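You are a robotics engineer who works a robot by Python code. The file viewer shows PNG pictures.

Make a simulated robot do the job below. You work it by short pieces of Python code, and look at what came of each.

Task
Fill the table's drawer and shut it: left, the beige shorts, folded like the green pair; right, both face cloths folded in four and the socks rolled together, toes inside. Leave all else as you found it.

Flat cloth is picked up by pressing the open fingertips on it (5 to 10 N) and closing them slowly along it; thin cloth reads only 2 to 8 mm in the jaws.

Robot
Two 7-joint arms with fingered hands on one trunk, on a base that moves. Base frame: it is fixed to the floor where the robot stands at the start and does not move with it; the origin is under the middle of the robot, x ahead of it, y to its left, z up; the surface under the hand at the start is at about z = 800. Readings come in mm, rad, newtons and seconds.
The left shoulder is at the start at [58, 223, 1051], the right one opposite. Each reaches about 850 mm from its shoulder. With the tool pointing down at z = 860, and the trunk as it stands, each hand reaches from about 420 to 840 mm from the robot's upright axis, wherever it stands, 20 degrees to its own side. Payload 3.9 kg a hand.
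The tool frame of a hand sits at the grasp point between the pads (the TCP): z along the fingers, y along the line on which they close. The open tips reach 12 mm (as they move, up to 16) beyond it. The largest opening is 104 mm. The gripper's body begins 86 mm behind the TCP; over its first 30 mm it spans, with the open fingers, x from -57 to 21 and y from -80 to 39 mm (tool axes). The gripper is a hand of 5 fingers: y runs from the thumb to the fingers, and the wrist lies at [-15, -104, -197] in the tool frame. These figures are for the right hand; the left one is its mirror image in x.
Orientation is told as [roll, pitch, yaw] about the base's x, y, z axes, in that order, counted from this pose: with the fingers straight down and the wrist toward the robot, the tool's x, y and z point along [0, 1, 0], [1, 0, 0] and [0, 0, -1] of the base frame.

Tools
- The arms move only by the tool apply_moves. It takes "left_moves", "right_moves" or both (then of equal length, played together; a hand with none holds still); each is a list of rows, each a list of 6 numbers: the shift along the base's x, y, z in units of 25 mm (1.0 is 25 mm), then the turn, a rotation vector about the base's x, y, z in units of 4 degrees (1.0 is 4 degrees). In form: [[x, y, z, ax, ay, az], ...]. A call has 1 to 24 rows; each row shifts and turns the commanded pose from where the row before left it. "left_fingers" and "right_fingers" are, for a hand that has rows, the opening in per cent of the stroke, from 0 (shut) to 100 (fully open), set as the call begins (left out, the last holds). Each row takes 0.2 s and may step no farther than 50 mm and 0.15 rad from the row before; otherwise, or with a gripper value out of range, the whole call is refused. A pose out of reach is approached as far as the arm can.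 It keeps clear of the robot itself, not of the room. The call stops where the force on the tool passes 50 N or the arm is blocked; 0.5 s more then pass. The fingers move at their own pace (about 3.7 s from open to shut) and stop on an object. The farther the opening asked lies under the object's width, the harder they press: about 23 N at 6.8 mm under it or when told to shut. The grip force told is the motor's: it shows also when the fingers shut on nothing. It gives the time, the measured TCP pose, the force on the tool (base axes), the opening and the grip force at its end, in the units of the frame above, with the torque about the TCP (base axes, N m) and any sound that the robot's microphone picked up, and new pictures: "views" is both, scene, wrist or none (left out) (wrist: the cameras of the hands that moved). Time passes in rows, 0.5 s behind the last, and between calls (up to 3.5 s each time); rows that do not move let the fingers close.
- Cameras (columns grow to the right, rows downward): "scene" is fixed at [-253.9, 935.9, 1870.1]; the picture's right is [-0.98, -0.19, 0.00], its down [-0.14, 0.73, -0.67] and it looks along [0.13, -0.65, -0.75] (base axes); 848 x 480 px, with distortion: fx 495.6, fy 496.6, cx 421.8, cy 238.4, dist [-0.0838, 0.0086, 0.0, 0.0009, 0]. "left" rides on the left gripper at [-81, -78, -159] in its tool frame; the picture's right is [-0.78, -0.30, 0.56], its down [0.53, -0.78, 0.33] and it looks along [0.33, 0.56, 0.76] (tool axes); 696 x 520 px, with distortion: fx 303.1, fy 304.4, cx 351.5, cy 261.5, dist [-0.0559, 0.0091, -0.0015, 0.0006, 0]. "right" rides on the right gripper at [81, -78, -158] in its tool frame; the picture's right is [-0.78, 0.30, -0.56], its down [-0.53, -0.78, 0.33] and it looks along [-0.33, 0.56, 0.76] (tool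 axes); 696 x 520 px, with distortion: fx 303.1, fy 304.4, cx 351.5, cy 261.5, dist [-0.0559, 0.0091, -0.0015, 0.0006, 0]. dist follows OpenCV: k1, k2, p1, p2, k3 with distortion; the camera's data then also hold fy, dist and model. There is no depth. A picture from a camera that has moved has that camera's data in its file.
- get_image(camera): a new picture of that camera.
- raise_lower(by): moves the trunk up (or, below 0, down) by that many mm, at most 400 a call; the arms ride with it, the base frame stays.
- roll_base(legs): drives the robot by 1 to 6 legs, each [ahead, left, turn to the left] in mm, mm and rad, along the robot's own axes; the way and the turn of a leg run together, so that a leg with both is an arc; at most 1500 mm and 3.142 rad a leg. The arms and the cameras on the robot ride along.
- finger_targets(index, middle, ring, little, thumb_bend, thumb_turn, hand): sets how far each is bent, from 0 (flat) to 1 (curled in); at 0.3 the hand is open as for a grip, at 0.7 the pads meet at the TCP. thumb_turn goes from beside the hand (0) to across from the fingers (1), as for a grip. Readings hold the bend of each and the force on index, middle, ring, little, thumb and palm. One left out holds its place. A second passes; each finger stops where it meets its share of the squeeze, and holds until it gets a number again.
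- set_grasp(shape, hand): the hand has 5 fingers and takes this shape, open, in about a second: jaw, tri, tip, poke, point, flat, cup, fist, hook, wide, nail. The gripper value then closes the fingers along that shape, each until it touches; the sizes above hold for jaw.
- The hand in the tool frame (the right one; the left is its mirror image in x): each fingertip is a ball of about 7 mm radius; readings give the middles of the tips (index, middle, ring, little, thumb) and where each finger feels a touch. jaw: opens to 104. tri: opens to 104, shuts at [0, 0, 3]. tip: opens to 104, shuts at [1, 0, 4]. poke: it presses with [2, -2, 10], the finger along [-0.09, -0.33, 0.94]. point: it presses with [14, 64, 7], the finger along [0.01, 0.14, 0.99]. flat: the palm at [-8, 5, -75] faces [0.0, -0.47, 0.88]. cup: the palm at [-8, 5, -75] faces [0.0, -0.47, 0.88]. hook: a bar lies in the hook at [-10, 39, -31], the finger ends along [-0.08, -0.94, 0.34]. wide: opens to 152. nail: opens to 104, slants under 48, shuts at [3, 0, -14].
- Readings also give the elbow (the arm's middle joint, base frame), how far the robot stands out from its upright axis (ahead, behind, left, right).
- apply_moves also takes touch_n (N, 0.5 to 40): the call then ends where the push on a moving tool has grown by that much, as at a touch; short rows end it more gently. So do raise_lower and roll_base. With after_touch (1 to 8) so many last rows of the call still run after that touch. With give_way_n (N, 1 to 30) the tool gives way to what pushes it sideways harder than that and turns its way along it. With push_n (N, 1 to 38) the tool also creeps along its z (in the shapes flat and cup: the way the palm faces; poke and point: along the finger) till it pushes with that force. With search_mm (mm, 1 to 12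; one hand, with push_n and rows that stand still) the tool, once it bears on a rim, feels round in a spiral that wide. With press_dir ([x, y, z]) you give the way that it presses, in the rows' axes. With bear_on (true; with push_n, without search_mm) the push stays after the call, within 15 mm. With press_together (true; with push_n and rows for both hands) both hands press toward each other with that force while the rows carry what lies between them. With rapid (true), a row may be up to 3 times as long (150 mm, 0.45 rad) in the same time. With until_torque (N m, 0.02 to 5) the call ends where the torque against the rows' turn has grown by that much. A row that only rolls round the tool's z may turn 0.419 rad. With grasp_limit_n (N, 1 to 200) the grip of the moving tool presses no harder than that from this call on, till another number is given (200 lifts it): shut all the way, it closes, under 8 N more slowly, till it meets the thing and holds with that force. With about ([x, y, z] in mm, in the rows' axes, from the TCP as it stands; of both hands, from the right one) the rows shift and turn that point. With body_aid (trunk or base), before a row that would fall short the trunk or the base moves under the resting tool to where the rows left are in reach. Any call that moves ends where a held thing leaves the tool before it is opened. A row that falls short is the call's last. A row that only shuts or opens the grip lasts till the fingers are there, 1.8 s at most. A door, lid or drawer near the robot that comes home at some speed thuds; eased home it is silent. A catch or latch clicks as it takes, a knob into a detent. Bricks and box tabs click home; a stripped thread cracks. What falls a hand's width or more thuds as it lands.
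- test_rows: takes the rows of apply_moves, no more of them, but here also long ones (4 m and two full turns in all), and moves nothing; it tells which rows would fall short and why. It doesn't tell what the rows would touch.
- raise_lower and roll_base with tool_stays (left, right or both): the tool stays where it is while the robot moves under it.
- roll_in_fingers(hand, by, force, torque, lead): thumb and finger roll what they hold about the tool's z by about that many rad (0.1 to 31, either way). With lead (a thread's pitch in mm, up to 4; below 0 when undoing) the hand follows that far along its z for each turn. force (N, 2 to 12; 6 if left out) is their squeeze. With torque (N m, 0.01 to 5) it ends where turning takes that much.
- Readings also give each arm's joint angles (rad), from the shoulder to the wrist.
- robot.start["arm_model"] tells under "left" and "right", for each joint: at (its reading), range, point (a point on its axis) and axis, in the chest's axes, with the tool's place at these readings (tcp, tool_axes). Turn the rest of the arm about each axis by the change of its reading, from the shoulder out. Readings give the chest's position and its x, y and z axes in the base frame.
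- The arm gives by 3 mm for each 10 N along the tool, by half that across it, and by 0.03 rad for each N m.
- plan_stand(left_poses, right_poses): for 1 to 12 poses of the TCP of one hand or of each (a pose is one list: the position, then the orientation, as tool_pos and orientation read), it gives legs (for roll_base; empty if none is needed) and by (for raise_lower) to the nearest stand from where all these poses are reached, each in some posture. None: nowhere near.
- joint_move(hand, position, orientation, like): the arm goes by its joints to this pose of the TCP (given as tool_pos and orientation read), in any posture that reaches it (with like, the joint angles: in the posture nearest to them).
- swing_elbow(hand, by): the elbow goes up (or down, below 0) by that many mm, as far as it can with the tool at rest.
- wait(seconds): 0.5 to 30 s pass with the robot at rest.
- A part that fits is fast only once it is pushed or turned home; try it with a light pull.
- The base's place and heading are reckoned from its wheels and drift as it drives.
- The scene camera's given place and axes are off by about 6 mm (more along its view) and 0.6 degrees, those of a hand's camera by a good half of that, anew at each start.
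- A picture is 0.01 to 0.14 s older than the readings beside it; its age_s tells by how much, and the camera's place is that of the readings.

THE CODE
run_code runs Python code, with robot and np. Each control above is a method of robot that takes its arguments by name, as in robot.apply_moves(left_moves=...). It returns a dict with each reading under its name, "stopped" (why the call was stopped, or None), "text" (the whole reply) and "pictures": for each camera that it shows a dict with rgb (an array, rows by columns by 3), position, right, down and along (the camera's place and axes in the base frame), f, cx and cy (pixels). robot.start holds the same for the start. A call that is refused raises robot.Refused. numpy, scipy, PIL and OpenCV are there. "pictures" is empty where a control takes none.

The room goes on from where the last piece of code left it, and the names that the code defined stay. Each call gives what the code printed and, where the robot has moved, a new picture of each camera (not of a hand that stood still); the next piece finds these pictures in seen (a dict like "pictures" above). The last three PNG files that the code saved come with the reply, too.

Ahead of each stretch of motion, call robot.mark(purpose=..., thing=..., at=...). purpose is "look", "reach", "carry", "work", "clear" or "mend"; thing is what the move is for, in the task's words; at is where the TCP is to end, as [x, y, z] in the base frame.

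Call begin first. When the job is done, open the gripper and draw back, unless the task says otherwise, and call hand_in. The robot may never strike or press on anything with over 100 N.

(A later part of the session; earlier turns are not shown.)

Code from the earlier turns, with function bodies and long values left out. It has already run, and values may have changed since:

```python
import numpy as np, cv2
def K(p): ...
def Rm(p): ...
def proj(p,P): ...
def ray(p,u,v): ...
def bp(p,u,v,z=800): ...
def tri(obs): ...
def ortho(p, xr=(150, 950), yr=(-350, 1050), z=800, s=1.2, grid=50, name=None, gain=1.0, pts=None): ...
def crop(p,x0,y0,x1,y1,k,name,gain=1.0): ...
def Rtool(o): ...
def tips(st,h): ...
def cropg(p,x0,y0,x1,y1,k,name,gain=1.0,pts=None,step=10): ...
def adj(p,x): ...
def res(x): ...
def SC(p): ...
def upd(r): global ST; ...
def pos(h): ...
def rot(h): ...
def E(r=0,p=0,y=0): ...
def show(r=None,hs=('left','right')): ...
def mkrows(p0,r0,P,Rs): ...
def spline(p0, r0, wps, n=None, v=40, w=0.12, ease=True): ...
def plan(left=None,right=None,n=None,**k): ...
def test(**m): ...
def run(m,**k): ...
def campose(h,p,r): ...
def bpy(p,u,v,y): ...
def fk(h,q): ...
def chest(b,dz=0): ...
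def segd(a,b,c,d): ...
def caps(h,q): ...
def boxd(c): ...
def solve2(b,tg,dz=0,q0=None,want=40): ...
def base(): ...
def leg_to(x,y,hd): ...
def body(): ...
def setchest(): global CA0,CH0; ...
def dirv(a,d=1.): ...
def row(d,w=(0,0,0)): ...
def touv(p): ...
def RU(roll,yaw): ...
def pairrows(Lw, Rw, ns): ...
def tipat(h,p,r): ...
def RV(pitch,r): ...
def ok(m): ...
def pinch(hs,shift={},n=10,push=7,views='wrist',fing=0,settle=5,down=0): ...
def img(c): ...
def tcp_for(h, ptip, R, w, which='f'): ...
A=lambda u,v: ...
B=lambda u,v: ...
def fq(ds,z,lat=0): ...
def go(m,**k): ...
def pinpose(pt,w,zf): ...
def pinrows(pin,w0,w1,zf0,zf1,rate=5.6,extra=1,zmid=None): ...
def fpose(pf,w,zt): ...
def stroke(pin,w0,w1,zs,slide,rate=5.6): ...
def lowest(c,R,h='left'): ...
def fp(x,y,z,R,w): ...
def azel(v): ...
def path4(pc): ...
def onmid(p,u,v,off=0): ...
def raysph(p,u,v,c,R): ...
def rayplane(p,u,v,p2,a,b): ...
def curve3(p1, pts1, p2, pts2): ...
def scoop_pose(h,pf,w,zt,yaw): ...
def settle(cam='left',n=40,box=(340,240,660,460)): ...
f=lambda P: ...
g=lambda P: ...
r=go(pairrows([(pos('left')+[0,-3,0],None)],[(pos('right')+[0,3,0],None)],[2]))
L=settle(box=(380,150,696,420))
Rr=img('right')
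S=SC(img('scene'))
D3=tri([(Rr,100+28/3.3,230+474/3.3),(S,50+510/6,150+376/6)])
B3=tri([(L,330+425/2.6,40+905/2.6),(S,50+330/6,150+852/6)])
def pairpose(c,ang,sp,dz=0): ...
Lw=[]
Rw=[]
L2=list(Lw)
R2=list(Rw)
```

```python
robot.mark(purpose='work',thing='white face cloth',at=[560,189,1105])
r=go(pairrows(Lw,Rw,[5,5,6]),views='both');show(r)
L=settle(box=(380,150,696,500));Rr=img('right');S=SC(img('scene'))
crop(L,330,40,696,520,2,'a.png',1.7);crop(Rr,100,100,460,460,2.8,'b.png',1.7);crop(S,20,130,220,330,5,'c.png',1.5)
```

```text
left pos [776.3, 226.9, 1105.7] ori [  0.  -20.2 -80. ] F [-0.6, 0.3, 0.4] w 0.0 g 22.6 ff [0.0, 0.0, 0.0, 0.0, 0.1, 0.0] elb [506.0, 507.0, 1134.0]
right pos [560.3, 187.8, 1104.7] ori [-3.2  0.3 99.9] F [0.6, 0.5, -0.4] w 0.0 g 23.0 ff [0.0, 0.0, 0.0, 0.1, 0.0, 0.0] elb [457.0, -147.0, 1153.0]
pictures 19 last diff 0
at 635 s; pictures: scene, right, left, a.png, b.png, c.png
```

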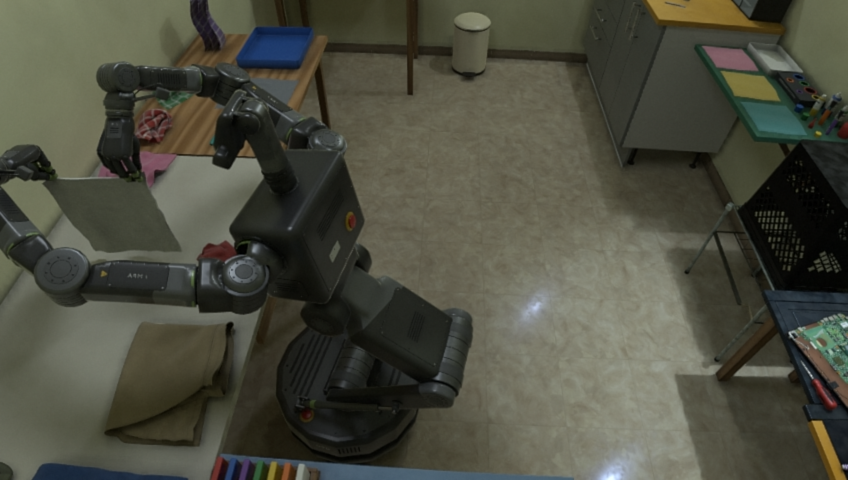

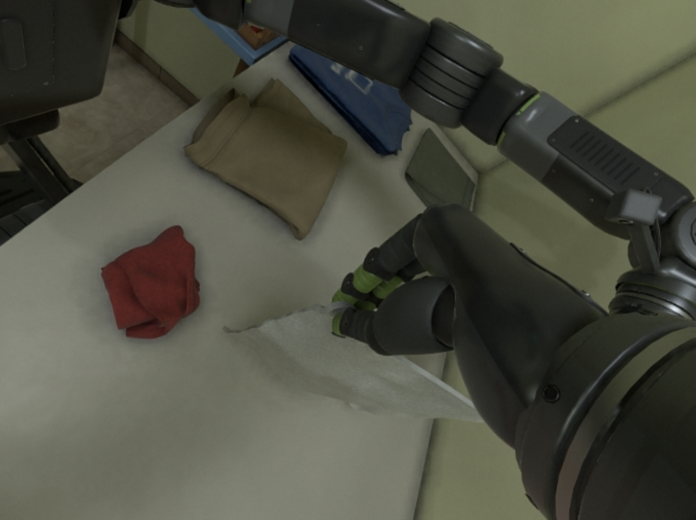

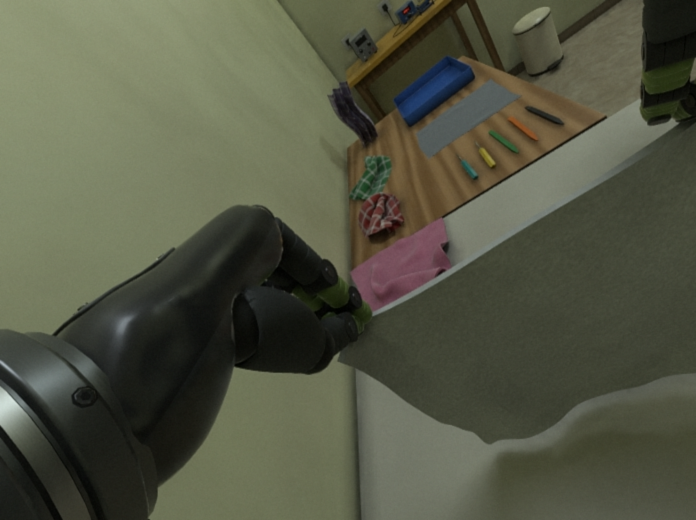

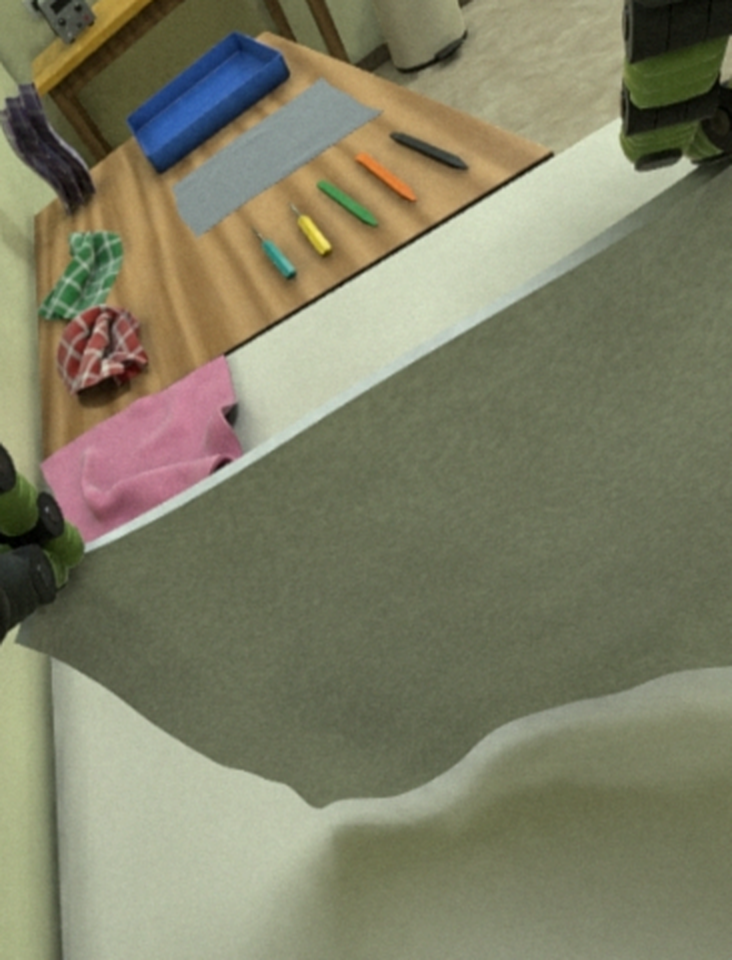

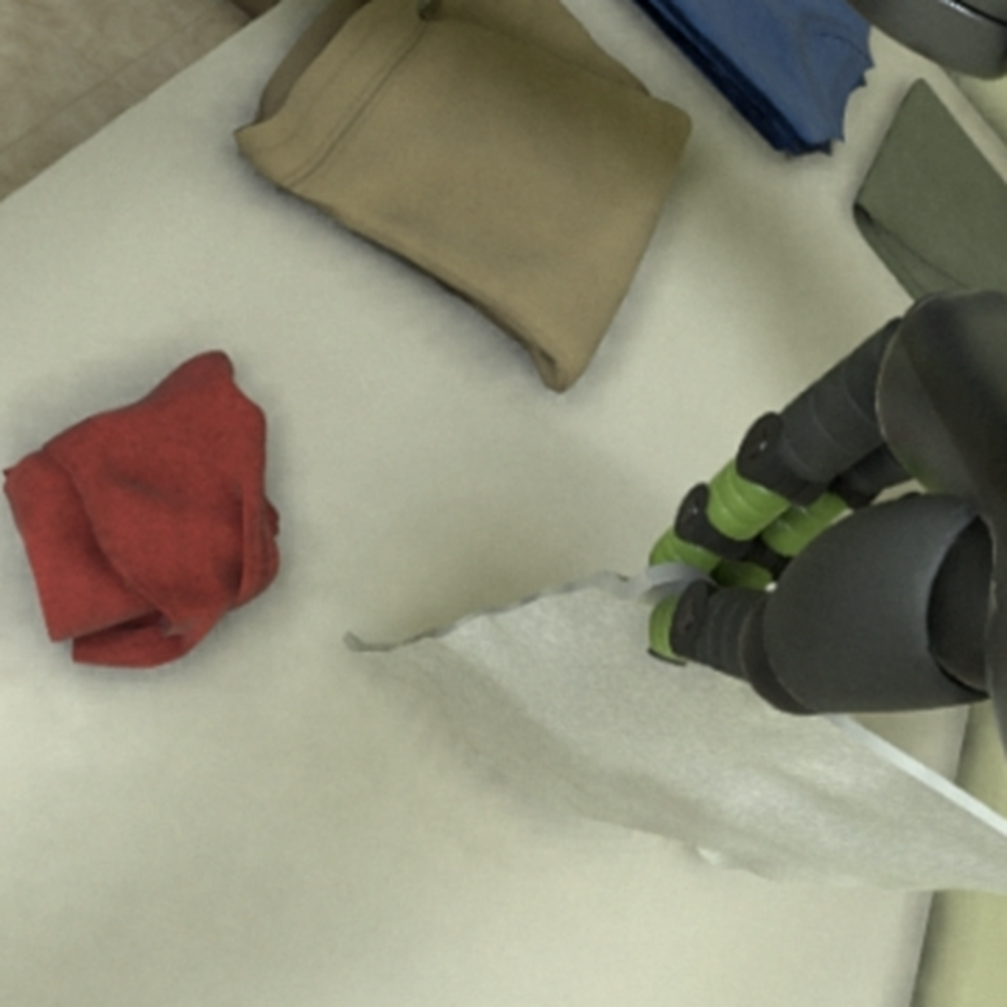

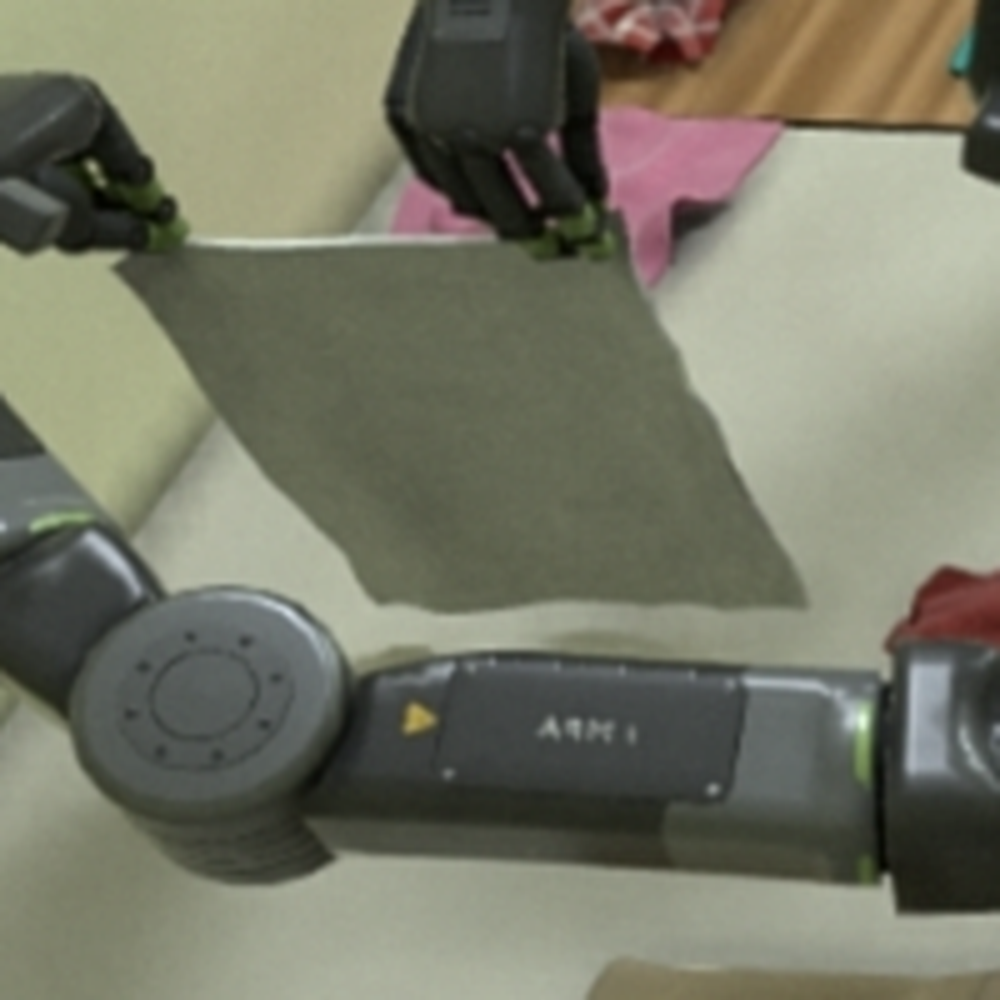

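```python
D3=tri([(Rr,225,328.6),(S,181.4,251.4)]);B3=tri([(L,489,443),(S,96,250.6)]);print(D3,B3)
zb=(D3[0][2]+B3[0][2])/2;ztd=1105-(zb-803);print('touch-down at',ztd)
c0=np.array([668,208,0.]);u=dirv(100,1)
Lw=[];Rw=[]
for dl,z,pl in [(8,ztd+3,-20),(70,ztd-58,-16),(135,ztd-122,-12)]:
    a,b=pairpose(c0+u*dl+[0,0,z],10,219);Lw.append((a,E(0,pl,-80)));Rw.append((b,E(-2,0,100)))
robot.mark(purpose='work',thing='white face cloth',at=[float(x) for x in Rw[-1][0]])
r=go(pairrows(Lw,Rw,[3,5,6]),views='both');show(r)
L=img('left');Rr=img('right');S=SC(img('scene'))
ortho(L,(480,860),(100,420),805,2.6,name='a.png',gain=1.5);ortho(Rr,(480,860),(100,420),805,2.6,name='b.png',gain=1.5);crop(S,20,150,220,350,5,'c.png',1.5)
```

```text
(array([540.44535699, 206.2794432 , 833.67663143]), [1.318118344638047, 1.3181183446381075]) (array([803.40275955, 234.74247944, 813.5728476 ]), [4.997903887545579, 4.997903887545545])
touch-down at 1084.375260486477
left pos [752.4, 360.4, 962.2] ori [ -0.2 -11.9 -80.1] F [-0.4, 0.1, 0.6] w 0.0 g 22.9 ff [0.0, 0.1, 0.0, 0.0, 0.1, 0.1] elb [463.0, 607.0, 1071.0]
right pos [535.9, 321.9, 962.4] ori [ -2.1   0.  100. ] F [0.2, 0.9, 0.0] w 0.0 g 22.9 ff [0.0, 0.0, 0.0, 0.0, 0.0, 0.1] elb [489.0, -70.0, 1099.0]
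at 639 s; pictures: scene, right, left, a.png, b.png, c.png
```

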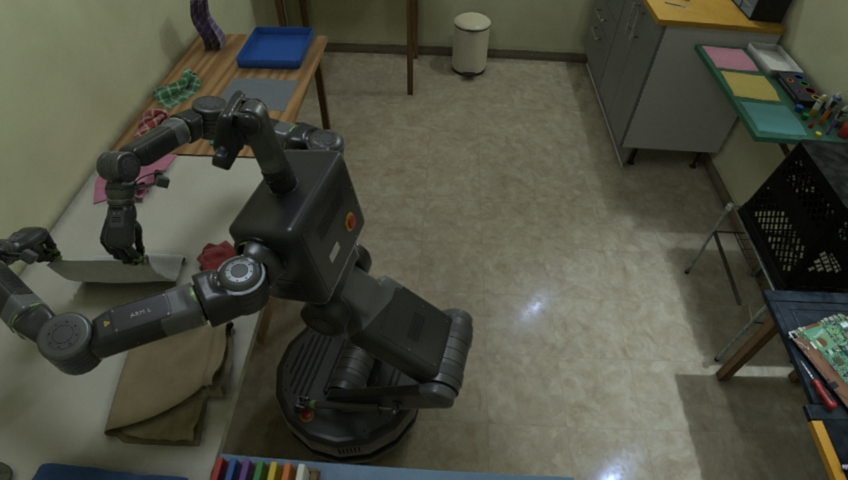

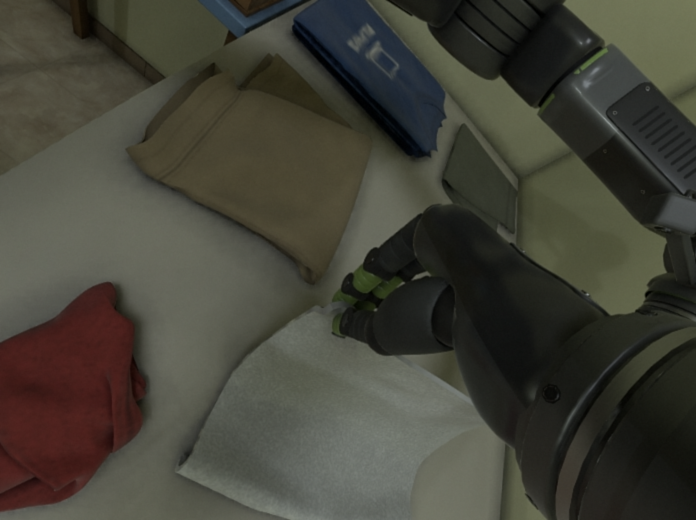

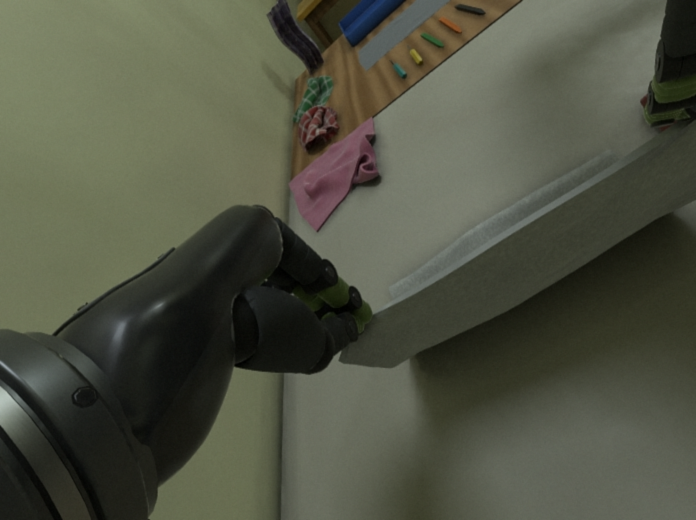

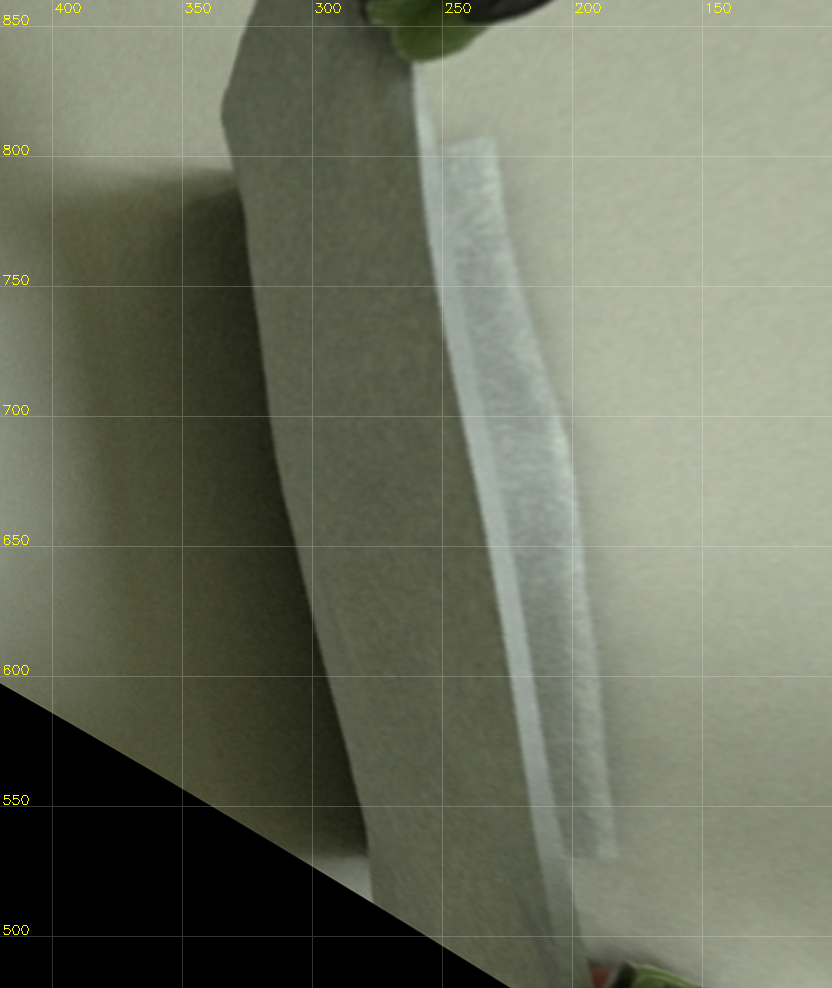

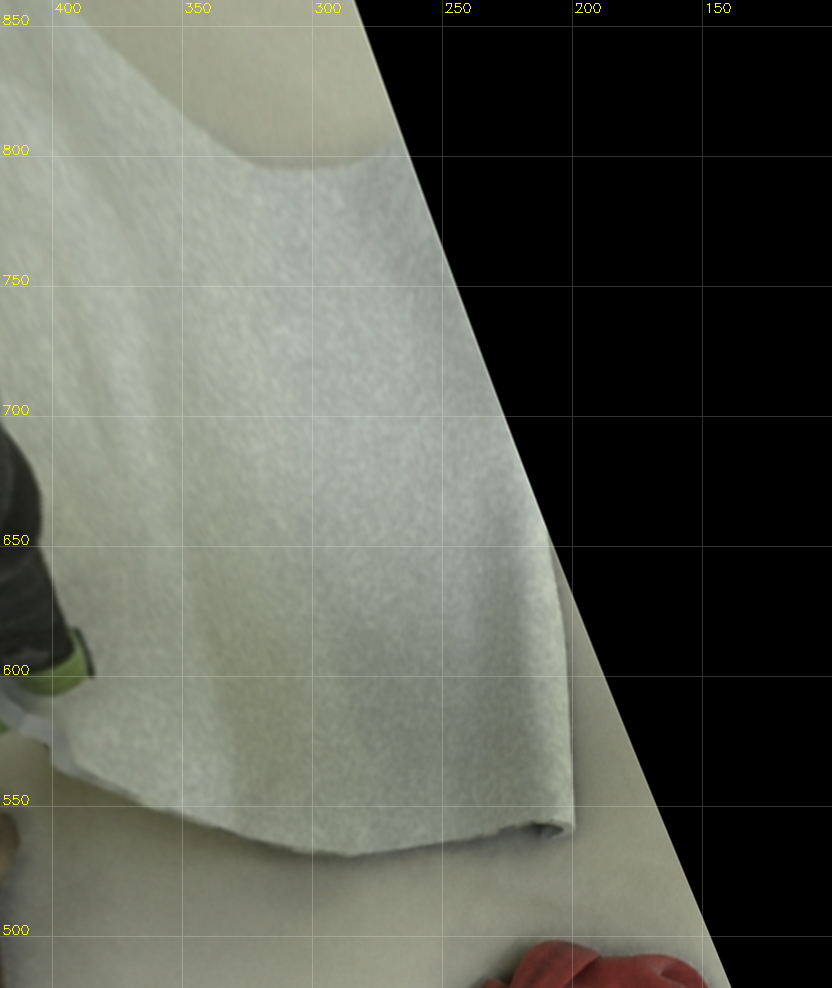

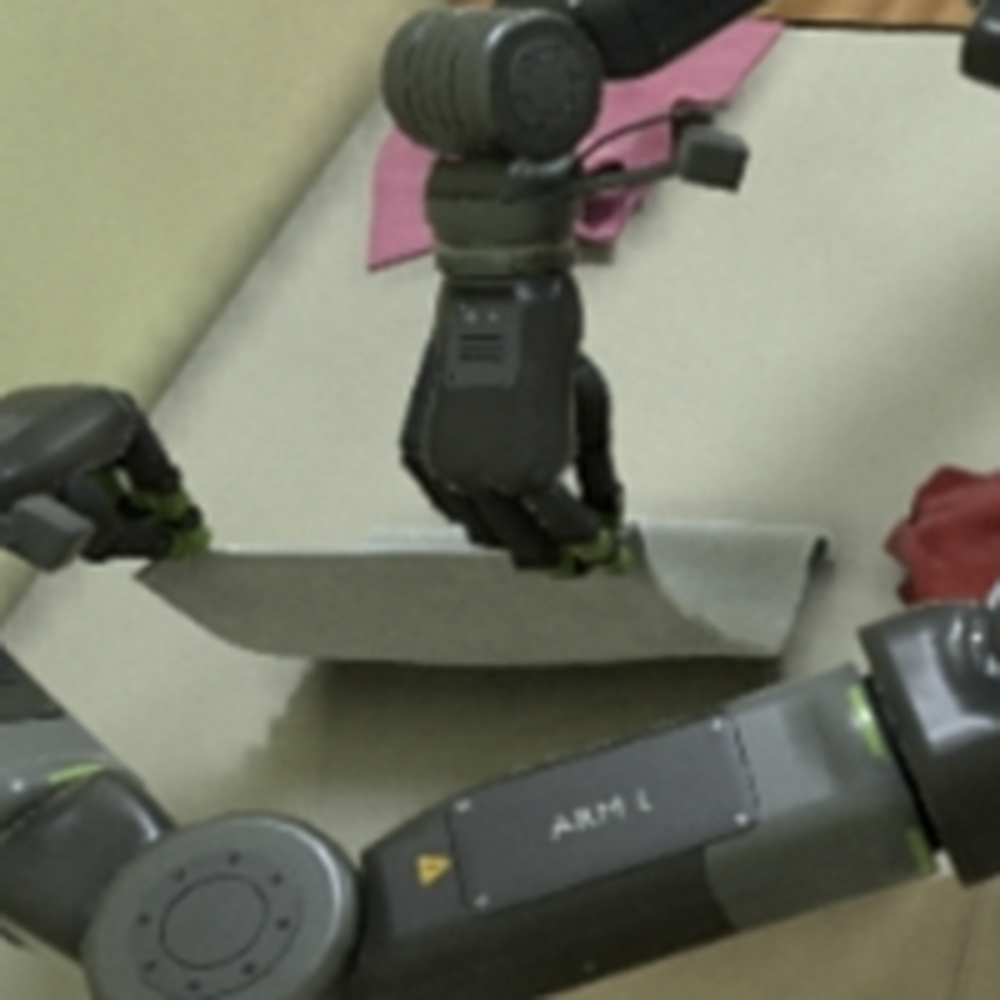

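```python
crop(Rr,150,420,290,520,7,'c.png',1.7)
d=np.array([4,45,0.])
r=go(pairrows([(pos('left')+d,None)],[(pos('right')+d,None)],[5]),views='both');show(r)
L=img('left');Rr=img('right');S=SC(img('scene'))
ortho(L,(480,860),(140,460),805,2.6,name='a.png',gain=1.5);crop(Rr,150,420,290,520,7,'b.png',1.7)
```

```text
left pos [756.6, 405.3, 962.5] ori [ -0.2 -12.  -80.1] F [-0.5, 0.2, 0.4] w 0.0 g 22.7 ff [0.0, 0.1, 0.0, 0.0, 0.0, 0.1] elb [457.0, 615.0, 1070.0]
right pos [540.9, 367.3, 962.2] ori [ -2.   0. 100.] F [0.6, 0.6, 0.0] w 0.0 g 23.5 ff [0.0, 0.0, 0.1, 0.0, 0.0, 0.0] elb [485.0, -26.0, 1120.0]
at 641 s; pictures: scene, right, left, c.png, a.png, b.png
```

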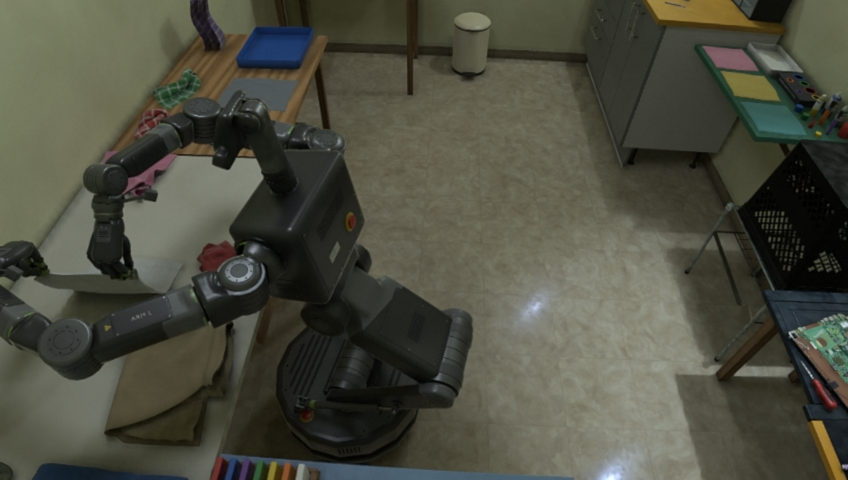

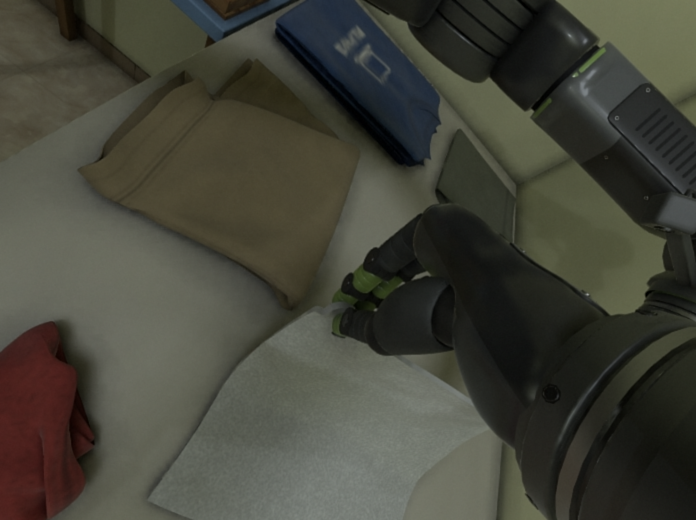

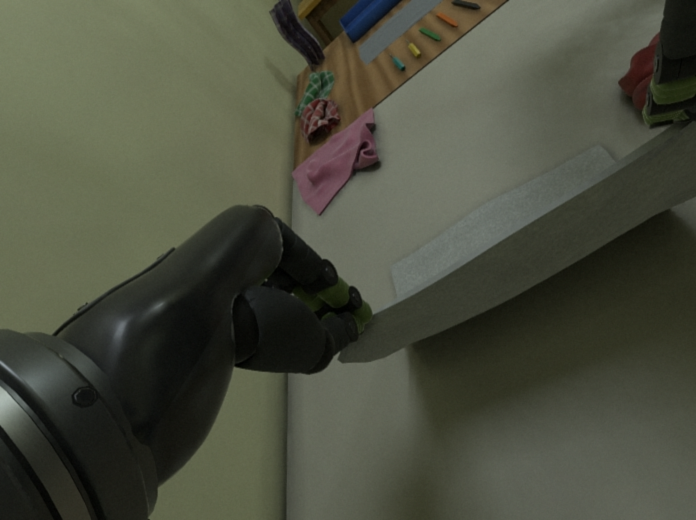

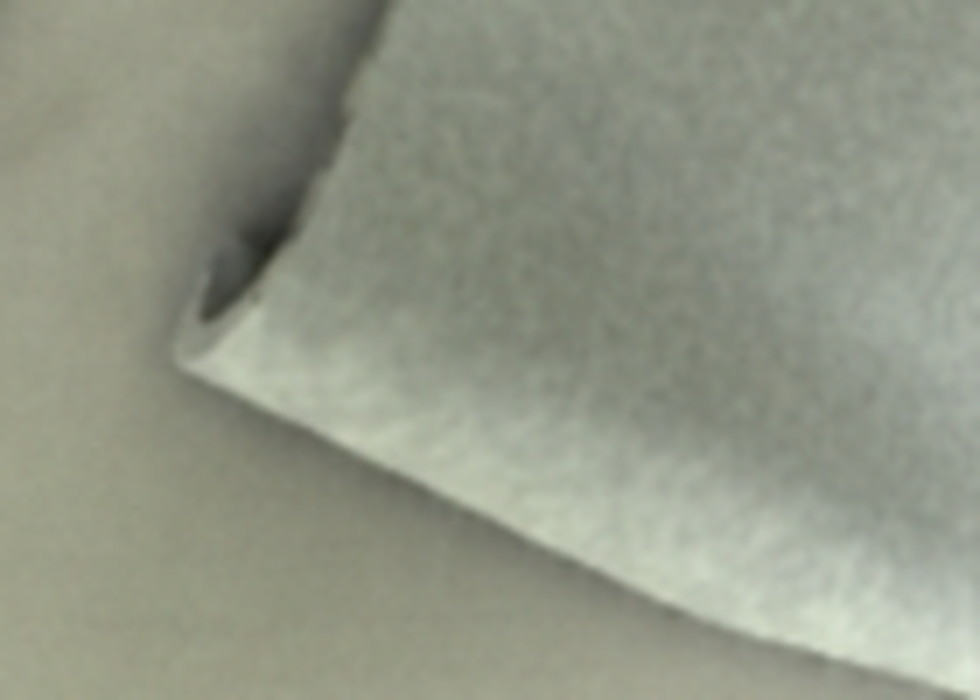

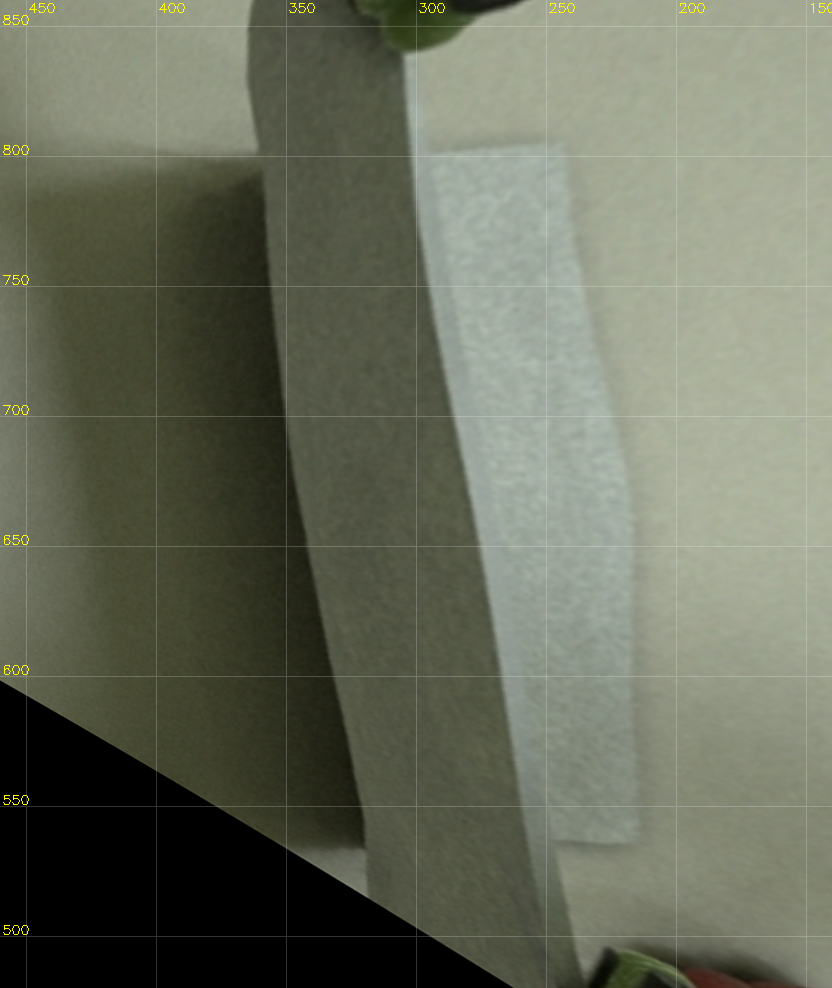

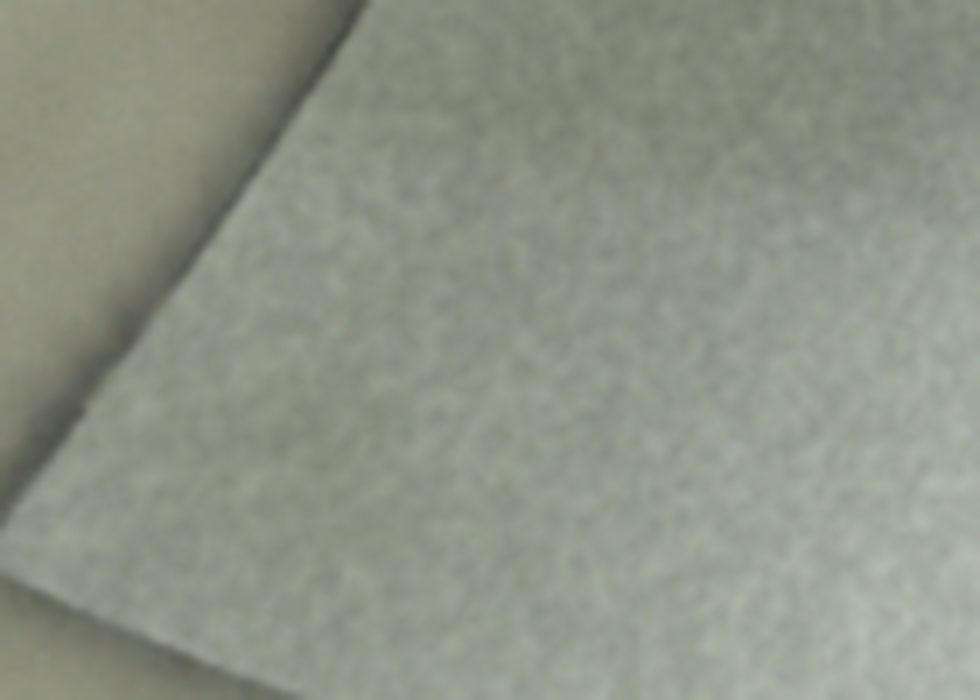

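```python
LF=np.array([772,255,820.]);RF=np.array([552,241,821.]);l0=pos('left');r0=pos('right')
Lw=[];Rw=[]
for k,z,pl in [(.33,942,-9),(.66,897,-5),(.90,848,-1)]:
    a=l0+(LF-l0)*k;a[2]=z;b=r0+(RF-r0)*k;b[2]=z+2
    Lw.append((a,E(0,pl,-80-3*k)));Rw.append((b,E(0,6*k,100-3*k)))
robot.mark(purpose='work',thing='white face cloth',at=[float(x) for x in RF])
r=go(pairrows(Lw,Rw,[4,4,4]),views='both');show(r)
L=img('left');Rr=img('right');S=SC(img('scene'))
ortho(L,(480,860),(140,460),808,2.6,name='a.png',gain=1.5);ortho(Rr,(480,860),(140,460),808,2.6,name='b.png',gain=1.5);crop(S,40,180,220,330,5.5,'c.png',1.5)
```

```text
left pos [770.1, 269.3, 847.7] ori [  0.3  -1.  -82.5] F [-0.6, 0.3, 0.9] w 0.0 g 23.1 ff [0.1, 0.0, 0.0, 0.1, 0.0, 0.0] elb [509.0, 536.0, 1046.0]
right pos [550.4, 253.0, 849.7] ori [ 0.2  5.2 97.4] F [0.8, 0.8, 0.1] w 0.0 g 23.3 ff [0.0, 0.1, 0.0, 0.0, 0.1, 0.1] elb [484.0, -121.0, 1068.0]
at 644 s; pictures: scene, right, left, a.png, b.png, c.png
```

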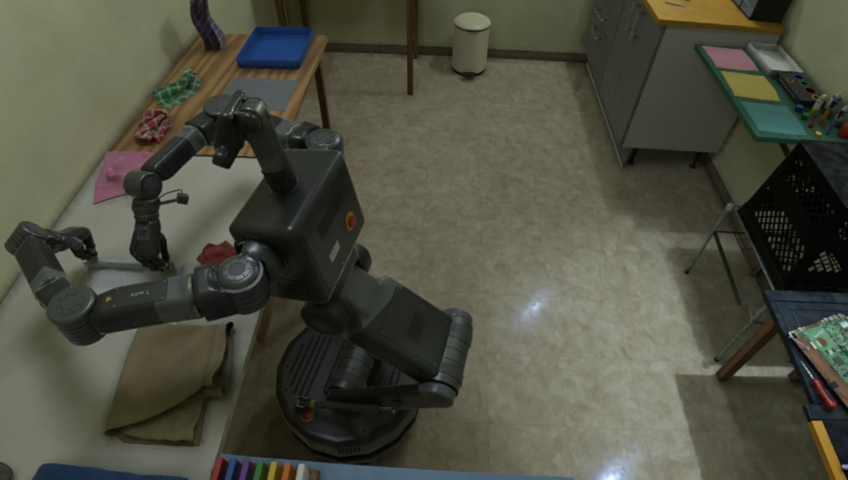

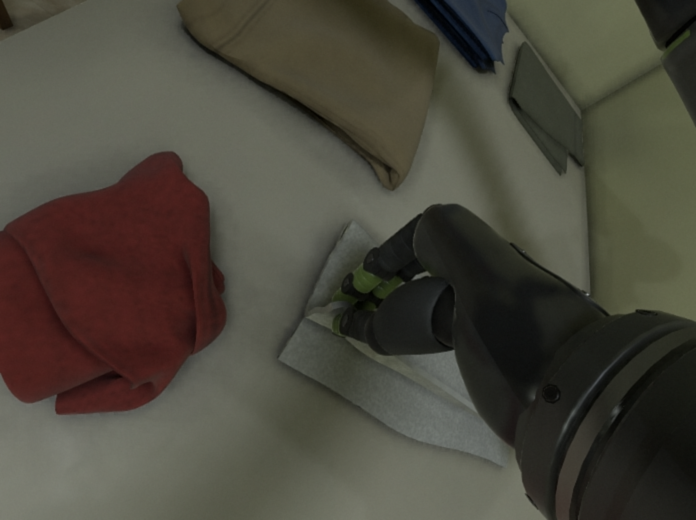

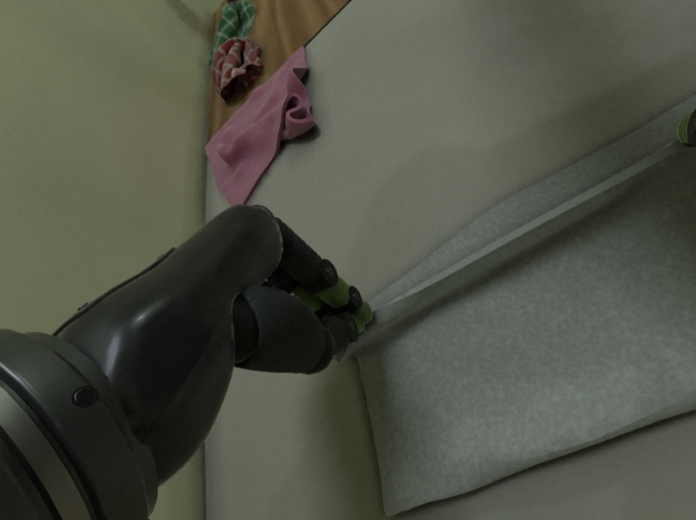

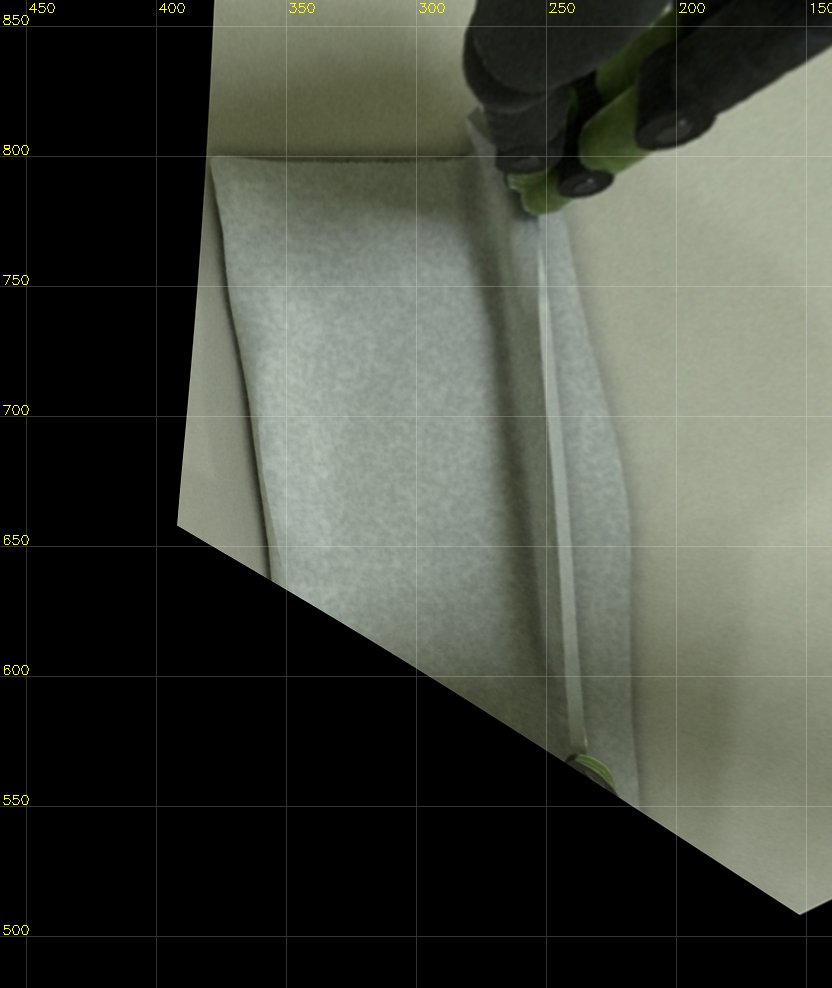

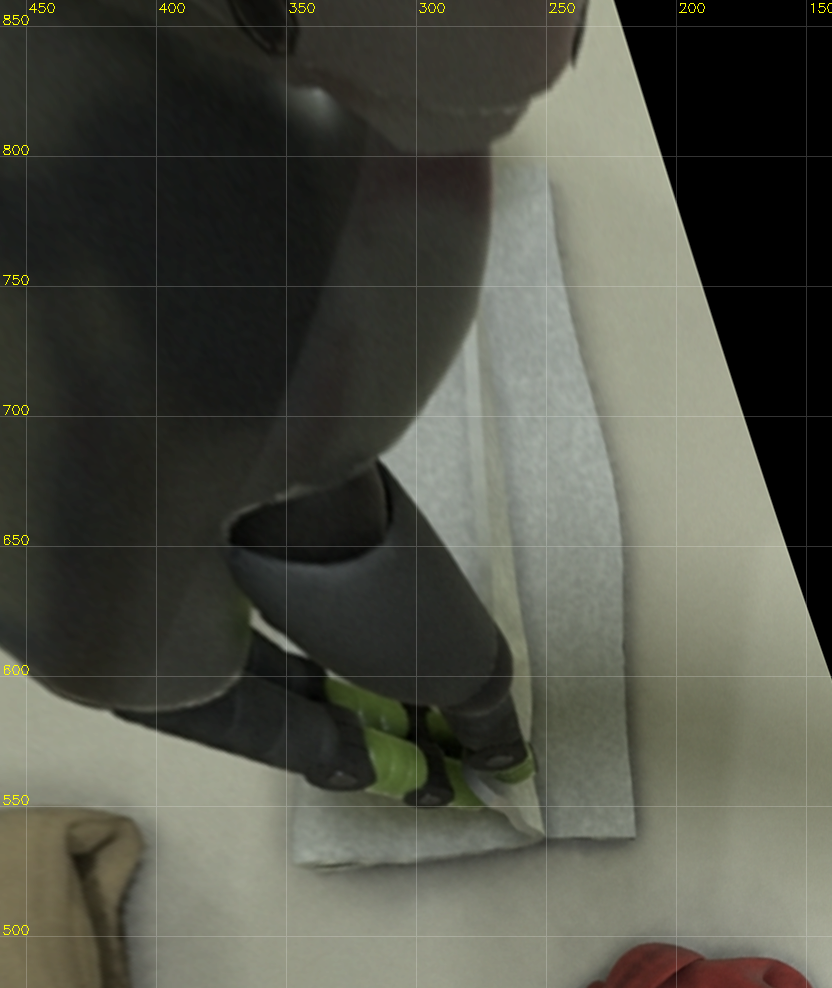

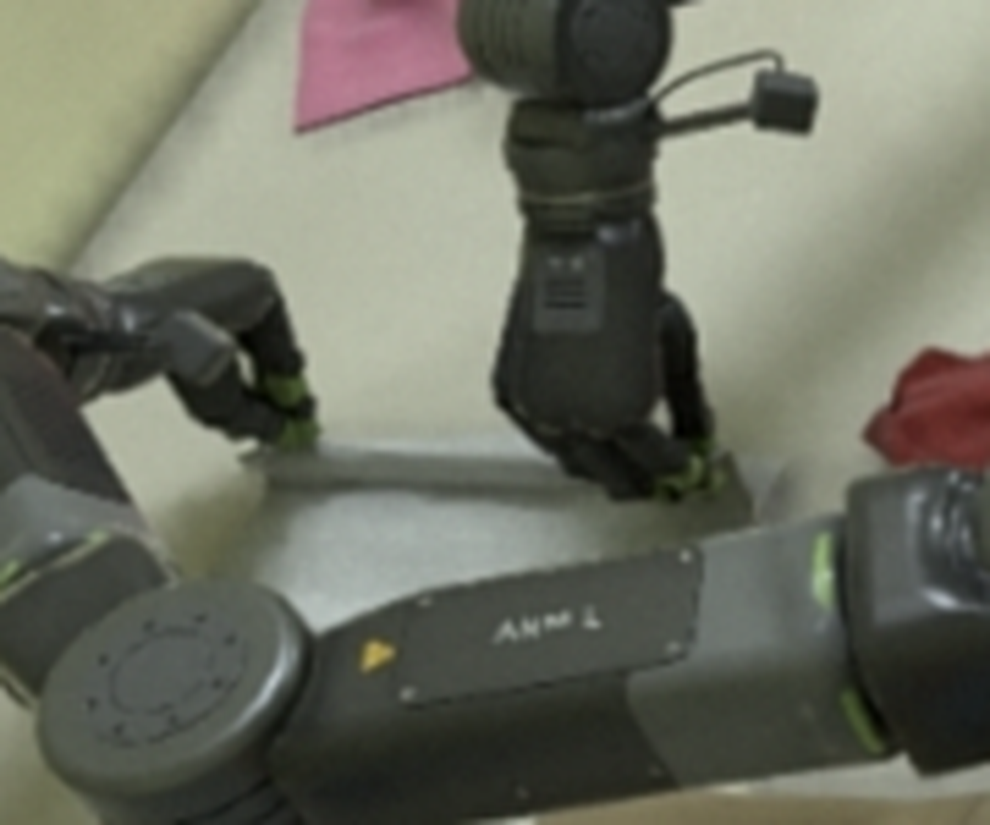

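```python
def both(yr,z,pl=-5):
    b=np.array([552-(yr-241)*0.09,yr,z]);a=b+np.array([219.5,14+(yr-241)*0.15,-2]);return (a,E(0,pl,-82)),(b,E(0,2,98))
P=[both(285,912),both(340,952,-10),both(376,944,-12),both(345,927,-10),both(295,893,-5),both(256,848,-1)]
robot.mark(purpose='mend',thing='white face cloth',at=[551,256,848])
r=go(pairrows([p[0] for p in P],[p[1] for p in P],[3,3,3,3,4,4]),views='both');show(r)
L=img('left');Rr=img('right')
ortho(L,(480,860),(140,460),808,2.6,name='a.png',gain=1.5);ortho(Rr,(480,860),(140,460),808,2.6,name='b.png',gain=1.5)
```

```text
left pos [771.0, 272.8, 845.9] ori [ -0.1  -0.8 -82.3] F [-0.7, 0.6, 0.9] w 0.0 g 23.4 ff [0.0, 0.1, 0.0, 0.1, 0.0, 0.1] elb [509.0, 537.0, 1046.0]
right pos [551.2, 256.0, 847.6] ori [-0.1  2.2 98. ] F [0.7, 0.9, 0.4] w 0.0 g 23.2 ff [0.0, 0.0, 0.0, 0.0, 0.0, 0.0] elb [484.0, -127.0, 1061.0]
at 648 s; pictures: scene, right, left, a.png, b.png
```

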